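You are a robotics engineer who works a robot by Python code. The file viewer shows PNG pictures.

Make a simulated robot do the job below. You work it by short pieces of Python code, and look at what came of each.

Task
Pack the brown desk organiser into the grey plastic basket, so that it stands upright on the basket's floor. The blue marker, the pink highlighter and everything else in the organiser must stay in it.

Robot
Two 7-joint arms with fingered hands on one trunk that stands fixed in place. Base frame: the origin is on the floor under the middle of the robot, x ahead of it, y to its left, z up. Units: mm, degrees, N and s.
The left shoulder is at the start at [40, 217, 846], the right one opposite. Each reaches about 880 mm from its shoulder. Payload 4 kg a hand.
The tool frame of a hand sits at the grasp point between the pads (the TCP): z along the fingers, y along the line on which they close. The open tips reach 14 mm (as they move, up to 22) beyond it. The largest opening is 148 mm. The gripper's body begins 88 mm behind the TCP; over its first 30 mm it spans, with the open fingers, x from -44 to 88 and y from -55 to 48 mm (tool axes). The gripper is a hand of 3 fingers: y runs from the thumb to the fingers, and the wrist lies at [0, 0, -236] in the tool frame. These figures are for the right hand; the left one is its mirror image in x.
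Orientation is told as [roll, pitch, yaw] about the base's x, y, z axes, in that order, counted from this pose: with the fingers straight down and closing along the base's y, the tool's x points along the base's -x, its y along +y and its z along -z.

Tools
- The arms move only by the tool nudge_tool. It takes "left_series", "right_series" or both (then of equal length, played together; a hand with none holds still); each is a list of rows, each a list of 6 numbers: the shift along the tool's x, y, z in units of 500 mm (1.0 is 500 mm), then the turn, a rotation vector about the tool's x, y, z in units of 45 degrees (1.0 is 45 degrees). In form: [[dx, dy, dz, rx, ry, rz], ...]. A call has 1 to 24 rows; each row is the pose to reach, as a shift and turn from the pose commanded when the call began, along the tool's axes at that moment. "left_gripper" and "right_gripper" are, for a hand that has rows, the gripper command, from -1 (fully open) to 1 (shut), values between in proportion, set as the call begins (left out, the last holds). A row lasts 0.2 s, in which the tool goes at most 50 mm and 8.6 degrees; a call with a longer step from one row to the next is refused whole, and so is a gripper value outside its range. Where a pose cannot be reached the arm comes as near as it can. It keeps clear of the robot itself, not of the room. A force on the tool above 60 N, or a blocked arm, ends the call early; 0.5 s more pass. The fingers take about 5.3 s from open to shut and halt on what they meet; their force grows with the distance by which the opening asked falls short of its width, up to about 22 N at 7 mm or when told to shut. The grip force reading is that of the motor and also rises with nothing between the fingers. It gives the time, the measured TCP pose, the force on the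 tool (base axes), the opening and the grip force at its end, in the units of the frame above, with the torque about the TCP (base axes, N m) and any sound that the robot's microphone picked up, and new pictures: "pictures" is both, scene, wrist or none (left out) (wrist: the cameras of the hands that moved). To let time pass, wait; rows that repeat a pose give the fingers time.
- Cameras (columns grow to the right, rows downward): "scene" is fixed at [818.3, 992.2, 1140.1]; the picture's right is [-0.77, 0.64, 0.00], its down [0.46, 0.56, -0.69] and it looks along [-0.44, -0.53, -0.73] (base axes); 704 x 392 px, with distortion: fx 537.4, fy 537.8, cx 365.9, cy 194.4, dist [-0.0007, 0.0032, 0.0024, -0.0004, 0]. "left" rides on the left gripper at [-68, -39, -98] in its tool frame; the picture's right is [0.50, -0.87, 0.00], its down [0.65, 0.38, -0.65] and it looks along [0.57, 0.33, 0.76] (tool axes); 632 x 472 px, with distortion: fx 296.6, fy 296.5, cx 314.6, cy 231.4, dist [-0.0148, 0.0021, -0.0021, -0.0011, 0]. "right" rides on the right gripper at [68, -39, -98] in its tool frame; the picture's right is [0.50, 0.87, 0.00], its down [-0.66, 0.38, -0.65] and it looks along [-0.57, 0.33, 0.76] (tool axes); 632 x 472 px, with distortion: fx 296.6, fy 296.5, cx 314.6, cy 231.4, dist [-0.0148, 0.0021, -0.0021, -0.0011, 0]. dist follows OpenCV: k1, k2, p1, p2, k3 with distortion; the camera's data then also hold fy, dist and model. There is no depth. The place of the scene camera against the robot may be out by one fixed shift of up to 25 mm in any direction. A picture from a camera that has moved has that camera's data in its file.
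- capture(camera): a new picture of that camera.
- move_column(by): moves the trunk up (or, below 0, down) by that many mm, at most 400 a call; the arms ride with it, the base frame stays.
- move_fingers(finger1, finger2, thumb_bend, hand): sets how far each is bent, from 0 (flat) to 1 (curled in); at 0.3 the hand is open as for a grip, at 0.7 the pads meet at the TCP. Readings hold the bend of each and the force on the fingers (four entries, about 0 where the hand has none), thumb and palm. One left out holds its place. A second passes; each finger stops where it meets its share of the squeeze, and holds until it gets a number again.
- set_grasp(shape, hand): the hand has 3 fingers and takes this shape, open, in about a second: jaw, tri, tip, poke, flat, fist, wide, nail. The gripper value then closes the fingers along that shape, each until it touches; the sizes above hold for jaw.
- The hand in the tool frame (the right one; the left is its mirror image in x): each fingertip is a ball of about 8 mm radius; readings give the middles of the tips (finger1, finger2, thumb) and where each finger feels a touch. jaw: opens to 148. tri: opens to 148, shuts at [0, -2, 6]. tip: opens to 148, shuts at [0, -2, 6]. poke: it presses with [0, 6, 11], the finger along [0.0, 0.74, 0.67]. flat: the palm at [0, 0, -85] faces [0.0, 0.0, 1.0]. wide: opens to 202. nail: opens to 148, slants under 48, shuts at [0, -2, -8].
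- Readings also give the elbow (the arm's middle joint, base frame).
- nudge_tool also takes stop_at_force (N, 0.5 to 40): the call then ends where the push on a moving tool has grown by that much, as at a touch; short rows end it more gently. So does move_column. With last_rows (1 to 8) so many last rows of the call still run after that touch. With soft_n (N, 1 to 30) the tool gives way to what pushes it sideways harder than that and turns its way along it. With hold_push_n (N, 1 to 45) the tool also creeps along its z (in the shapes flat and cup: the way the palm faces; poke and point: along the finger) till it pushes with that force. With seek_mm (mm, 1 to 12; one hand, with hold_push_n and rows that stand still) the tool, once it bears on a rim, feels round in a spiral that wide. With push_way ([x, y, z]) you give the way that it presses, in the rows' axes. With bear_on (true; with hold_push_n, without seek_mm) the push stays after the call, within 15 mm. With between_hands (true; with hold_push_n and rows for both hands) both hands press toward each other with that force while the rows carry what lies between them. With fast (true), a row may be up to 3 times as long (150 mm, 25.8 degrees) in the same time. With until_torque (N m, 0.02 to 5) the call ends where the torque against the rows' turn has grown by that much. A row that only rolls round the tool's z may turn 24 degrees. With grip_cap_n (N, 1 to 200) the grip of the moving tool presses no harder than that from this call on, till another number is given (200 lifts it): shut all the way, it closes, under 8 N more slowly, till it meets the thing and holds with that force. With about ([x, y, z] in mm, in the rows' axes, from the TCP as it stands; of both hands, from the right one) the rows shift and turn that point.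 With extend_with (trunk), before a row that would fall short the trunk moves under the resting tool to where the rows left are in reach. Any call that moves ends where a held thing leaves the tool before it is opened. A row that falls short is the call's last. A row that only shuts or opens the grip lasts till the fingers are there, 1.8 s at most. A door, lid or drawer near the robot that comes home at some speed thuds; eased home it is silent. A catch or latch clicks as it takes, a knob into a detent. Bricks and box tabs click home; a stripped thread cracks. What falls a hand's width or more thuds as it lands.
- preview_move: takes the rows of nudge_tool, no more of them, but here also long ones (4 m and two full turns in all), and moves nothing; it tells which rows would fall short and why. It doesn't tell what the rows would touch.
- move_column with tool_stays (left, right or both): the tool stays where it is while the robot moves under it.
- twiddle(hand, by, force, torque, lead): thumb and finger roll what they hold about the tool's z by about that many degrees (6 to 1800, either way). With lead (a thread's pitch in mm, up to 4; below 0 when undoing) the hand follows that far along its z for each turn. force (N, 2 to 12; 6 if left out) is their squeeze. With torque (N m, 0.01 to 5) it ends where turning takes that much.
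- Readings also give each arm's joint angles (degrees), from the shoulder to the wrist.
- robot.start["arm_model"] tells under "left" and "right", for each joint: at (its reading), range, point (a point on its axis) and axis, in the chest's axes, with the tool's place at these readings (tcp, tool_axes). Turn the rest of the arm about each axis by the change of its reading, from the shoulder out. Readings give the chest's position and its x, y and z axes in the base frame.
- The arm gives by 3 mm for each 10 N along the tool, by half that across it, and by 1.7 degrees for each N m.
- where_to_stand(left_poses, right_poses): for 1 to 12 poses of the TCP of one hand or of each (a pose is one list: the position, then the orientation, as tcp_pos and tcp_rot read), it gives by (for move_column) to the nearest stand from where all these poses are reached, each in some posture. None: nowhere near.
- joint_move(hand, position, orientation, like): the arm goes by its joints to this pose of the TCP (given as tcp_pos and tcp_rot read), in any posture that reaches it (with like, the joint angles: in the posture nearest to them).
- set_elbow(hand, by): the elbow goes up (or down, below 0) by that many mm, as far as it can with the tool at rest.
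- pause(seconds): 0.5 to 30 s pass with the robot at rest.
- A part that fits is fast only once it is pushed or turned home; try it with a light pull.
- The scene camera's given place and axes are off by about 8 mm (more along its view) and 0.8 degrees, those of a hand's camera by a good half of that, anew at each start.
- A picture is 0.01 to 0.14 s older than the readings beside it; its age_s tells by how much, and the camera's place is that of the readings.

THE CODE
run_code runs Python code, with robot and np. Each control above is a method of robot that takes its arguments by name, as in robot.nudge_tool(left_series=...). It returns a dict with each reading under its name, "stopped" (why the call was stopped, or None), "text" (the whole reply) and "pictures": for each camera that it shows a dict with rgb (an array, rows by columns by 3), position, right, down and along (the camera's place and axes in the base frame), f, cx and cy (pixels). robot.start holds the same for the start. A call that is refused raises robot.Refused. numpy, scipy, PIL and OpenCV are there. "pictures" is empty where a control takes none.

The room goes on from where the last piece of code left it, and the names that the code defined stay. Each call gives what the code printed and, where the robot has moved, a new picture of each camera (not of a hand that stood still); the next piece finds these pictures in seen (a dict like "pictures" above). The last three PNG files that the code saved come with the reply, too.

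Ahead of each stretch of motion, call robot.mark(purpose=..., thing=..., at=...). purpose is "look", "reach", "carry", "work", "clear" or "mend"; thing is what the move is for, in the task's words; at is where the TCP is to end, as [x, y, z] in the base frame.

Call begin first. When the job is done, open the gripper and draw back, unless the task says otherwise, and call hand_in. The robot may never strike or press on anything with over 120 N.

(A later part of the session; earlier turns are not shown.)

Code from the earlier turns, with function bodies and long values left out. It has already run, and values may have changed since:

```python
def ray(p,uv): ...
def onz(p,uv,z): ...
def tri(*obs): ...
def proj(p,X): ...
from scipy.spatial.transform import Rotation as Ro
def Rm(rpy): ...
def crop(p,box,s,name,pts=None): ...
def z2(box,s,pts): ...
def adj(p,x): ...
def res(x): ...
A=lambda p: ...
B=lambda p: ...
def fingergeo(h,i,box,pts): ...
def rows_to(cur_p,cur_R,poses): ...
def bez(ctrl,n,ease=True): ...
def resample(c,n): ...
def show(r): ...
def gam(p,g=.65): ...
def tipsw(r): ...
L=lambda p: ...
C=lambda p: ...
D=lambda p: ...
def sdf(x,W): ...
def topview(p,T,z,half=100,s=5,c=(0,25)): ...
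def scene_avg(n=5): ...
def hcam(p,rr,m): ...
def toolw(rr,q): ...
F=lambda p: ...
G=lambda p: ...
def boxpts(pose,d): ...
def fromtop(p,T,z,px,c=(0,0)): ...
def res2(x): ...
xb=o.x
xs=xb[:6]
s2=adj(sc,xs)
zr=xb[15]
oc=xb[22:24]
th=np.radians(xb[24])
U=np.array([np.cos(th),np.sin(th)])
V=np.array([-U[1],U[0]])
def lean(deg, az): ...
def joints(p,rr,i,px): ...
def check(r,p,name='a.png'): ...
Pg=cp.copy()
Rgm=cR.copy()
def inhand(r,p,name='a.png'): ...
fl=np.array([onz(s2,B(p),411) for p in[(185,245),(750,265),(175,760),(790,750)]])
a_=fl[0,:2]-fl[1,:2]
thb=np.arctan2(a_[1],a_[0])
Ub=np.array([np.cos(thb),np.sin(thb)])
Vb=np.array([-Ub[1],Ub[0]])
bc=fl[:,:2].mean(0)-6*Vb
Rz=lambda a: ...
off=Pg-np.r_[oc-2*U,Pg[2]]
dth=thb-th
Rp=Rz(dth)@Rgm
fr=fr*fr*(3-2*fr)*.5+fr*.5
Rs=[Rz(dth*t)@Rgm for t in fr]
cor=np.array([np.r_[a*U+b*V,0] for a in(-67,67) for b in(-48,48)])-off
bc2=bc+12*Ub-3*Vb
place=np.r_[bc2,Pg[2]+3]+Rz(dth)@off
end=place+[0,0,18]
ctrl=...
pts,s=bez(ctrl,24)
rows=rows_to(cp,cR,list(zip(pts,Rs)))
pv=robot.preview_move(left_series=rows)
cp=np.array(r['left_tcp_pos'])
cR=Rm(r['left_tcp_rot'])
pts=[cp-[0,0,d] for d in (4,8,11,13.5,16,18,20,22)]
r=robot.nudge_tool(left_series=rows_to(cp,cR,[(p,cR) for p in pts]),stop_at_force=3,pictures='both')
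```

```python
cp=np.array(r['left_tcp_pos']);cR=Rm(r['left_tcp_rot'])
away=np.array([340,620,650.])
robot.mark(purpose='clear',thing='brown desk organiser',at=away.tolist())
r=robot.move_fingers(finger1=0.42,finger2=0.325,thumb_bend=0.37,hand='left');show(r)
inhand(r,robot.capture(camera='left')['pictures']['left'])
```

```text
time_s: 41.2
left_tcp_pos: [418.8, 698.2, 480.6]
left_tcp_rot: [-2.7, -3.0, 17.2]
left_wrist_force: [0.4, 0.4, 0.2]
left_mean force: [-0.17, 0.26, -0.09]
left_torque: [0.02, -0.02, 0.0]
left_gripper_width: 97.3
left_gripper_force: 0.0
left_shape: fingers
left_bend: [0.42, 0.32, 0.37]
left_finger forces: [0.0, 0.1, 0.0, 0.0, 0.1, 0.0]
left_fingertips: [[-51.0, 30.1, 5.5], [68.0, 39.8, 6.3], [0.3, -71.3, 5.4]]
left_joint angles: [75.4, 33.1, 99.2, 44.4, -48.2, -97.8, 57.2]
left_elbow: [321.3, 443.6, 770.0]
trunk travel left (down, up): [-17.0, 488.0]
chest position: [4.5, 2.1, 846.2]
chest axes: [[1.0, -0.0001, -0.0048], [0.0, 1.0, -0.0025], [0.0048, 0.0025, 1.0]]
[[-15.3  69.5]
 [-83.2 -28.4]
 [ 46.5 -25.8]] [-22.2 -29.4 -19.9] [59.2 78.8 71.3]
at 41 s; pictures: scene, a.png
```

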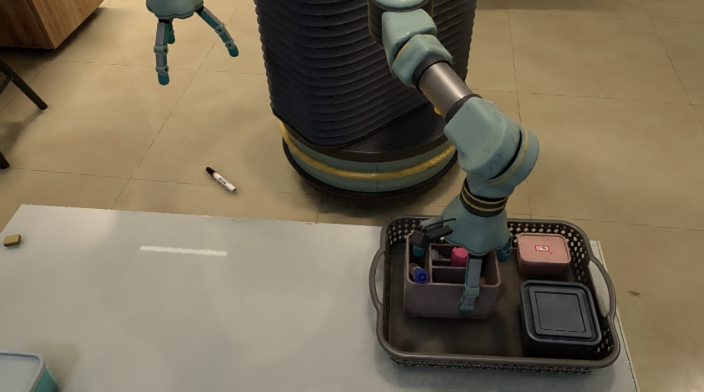

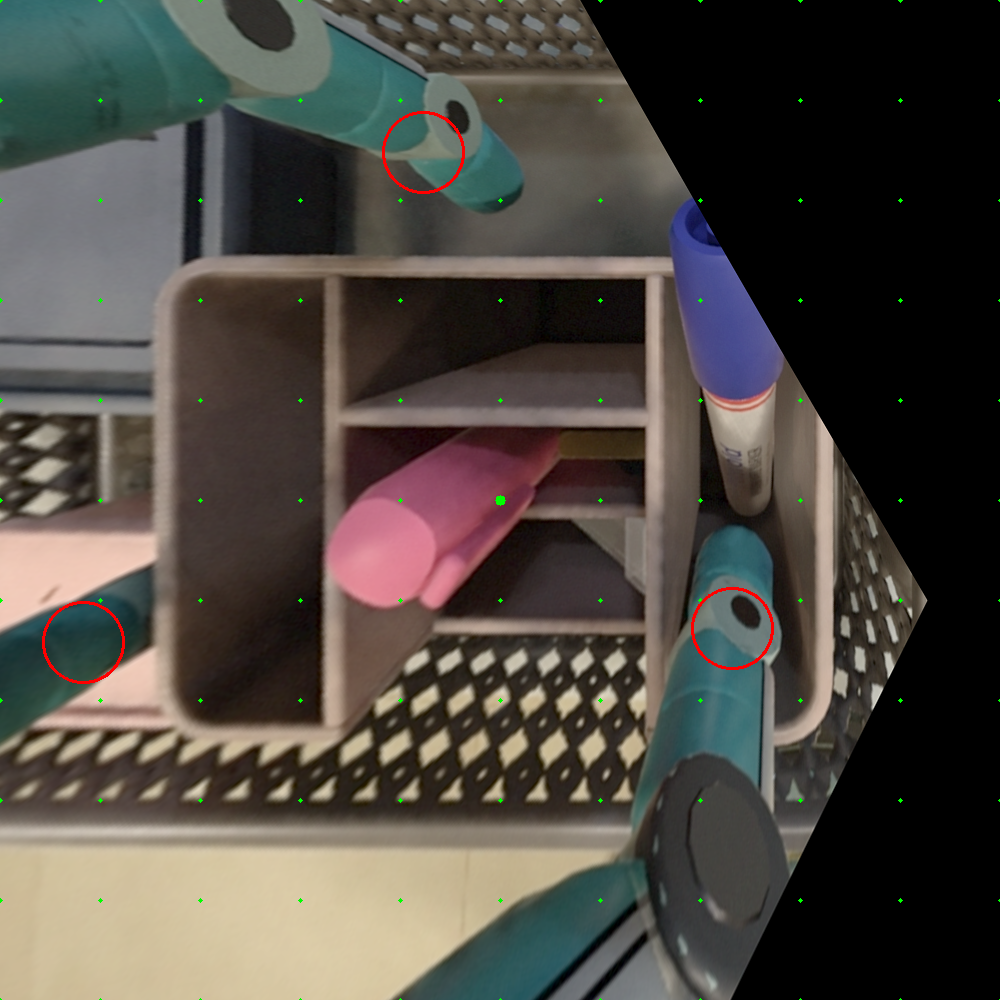

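```python
cp=np.array(r['left_tcp_pos']);cR=Rm(r['left_tcp_rot'])
away=np.array([375,660,650.])
robot.mark(purpose='clear',thing='brown desk organiser',at=away.tolist())
pts,s=bez([cp,cp+[0,0,80]],6)
r=robot.nudge_tool(left_series=rows_to(cp,cR,[(p,cR) for p in pts]));print(r['stopped'],r['left_tcp_pos'],r['left_finger forces'],r['left_wrist_force'])
if r['stopped'] is None and max(r['left_finger forces'])<.5:
    cp=np.array(r['left_tcp_pos']);cR=Rm(r['left_tcp_rot'])
    pts,s=bez([cp,cp+[0,0,55],away],7)
    r=robot.nudge_tool(left_series=rows_to(cp,cR,[(p,cR) for p in pts]),left_gripper=-1,pictures='both');show(r)
    fin=adj(scene_avg(),xs)
    bp=boxpts(np.r_[bc2+2*Ub,np.degrees(thb)],np.r_[xb[12:15],zr+2])
    crop(gam(fin),(360,190,630,392),4,'a.png',proj(fin,list(bp.values())))
    crop(gam(r['pictures']['left'],.55),(60,0,460,260),3,'b.png')
```

```text
None [417.9, 699.3, 560.2] [0.0, 0.0, 0.0, 0.0, 0.0, 0.1] [-0.7, 0.7, 0.4]
time_s: 44.7
left_tcp_pos: [372.8, 659.7, 652.5]
left_tcp_rot: [-2.6, -3.0, 17.2]
left_wrist_force: [-0.4, 0.4, 0.2]
left_torque: [0.0, -0.02, 0.02]
left_gripper_width: 146.8
left_gripper_force: 0.1
left_shape: jaw
left_bend: [0.3, 0.3, 0.3]
left_finger forces: [0.0, 0.0, 0.1, 0.0, 0.1, 0.0]
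left_fingertips: [[-71.5, 40.5, 6.3], [70.6, 41.7, 5.8], [0.2, -83.1, 5.0]]
left_joint angles: [95.7, 22.8, 87.5, 75.0, -53.2, -114.8, 47.4]
left_elbow: [363.0, 385.9, 879.9]
left joints allow a turn about the tool's z of: [260.0, -130.0]
trunk travel left (down, up): [-17.0, 488.0]
chest position: [4.6, 2.0, 846.2]
chest axes: [[1.0, 0.0, -0.0048], [0.0, 1.0, -0.0023], [0.0048, 0.0023, 1.0]]
at 45 s; pictures: scene, left, a.png, b.png
```

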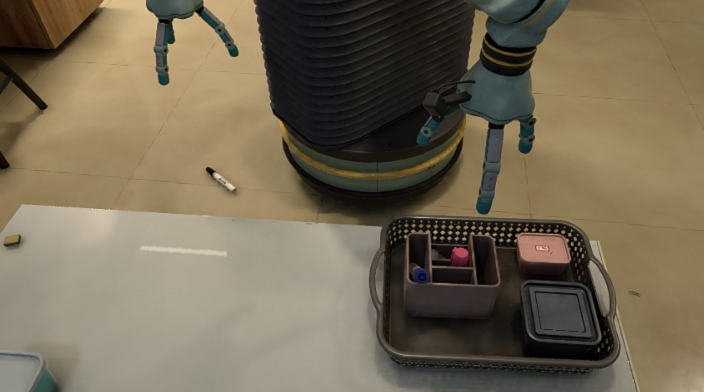

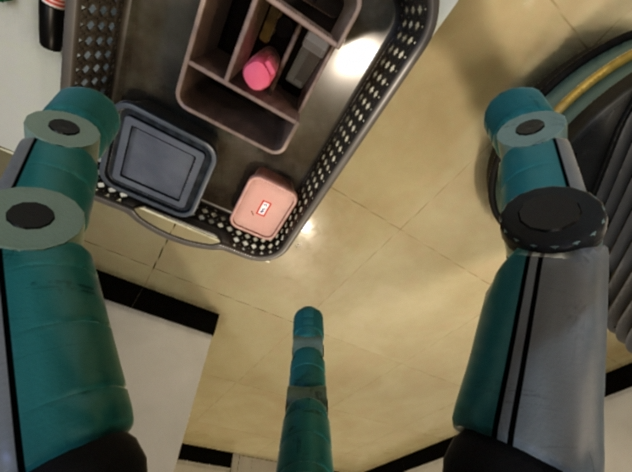

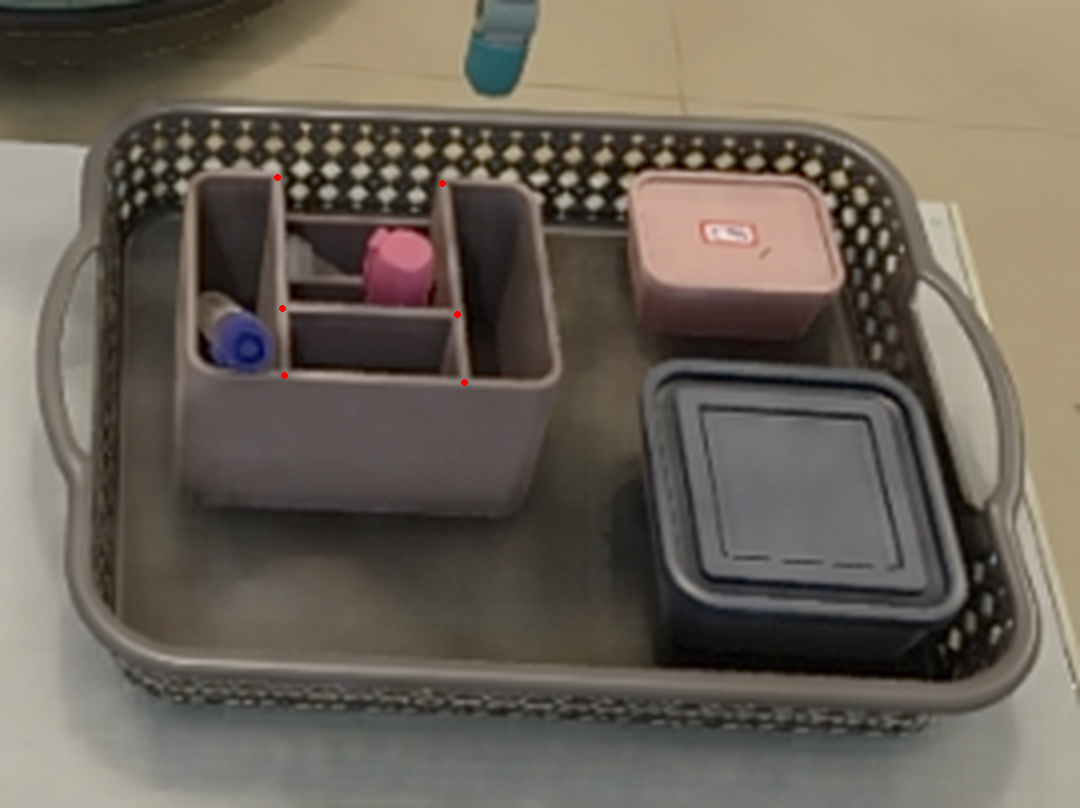

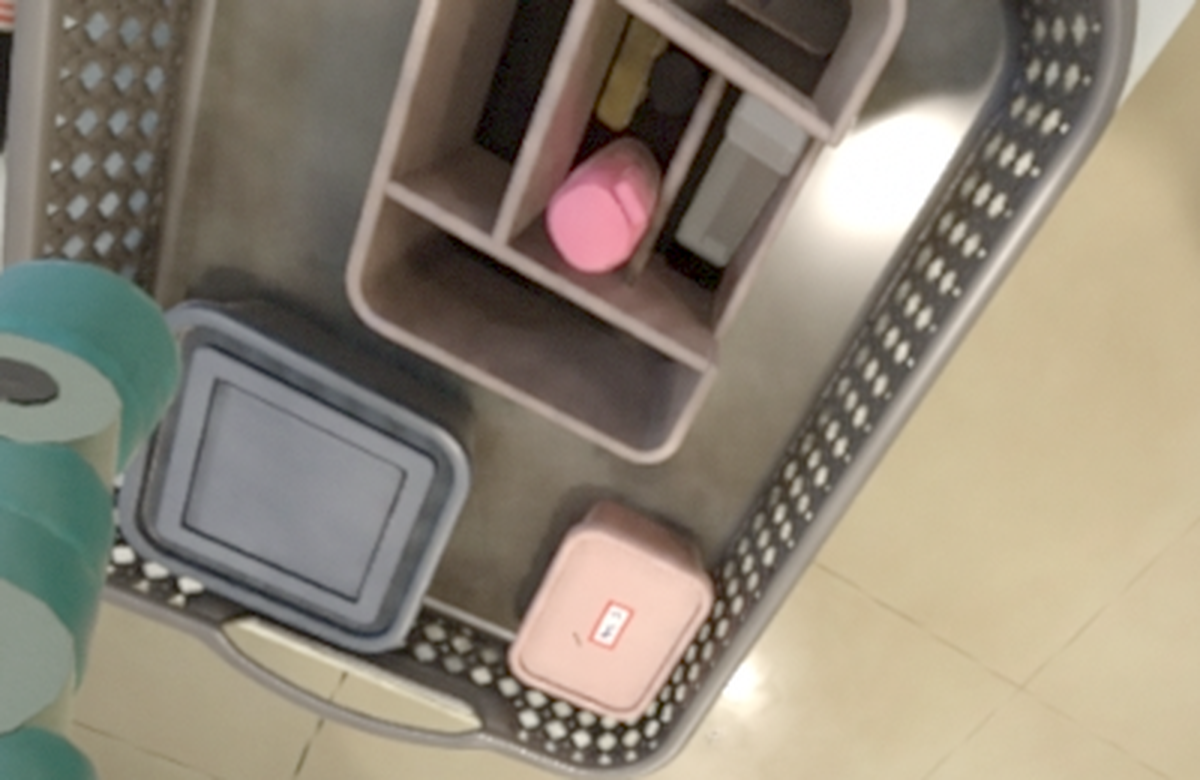

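Request:
hand_in()

```text
Handed in.
```

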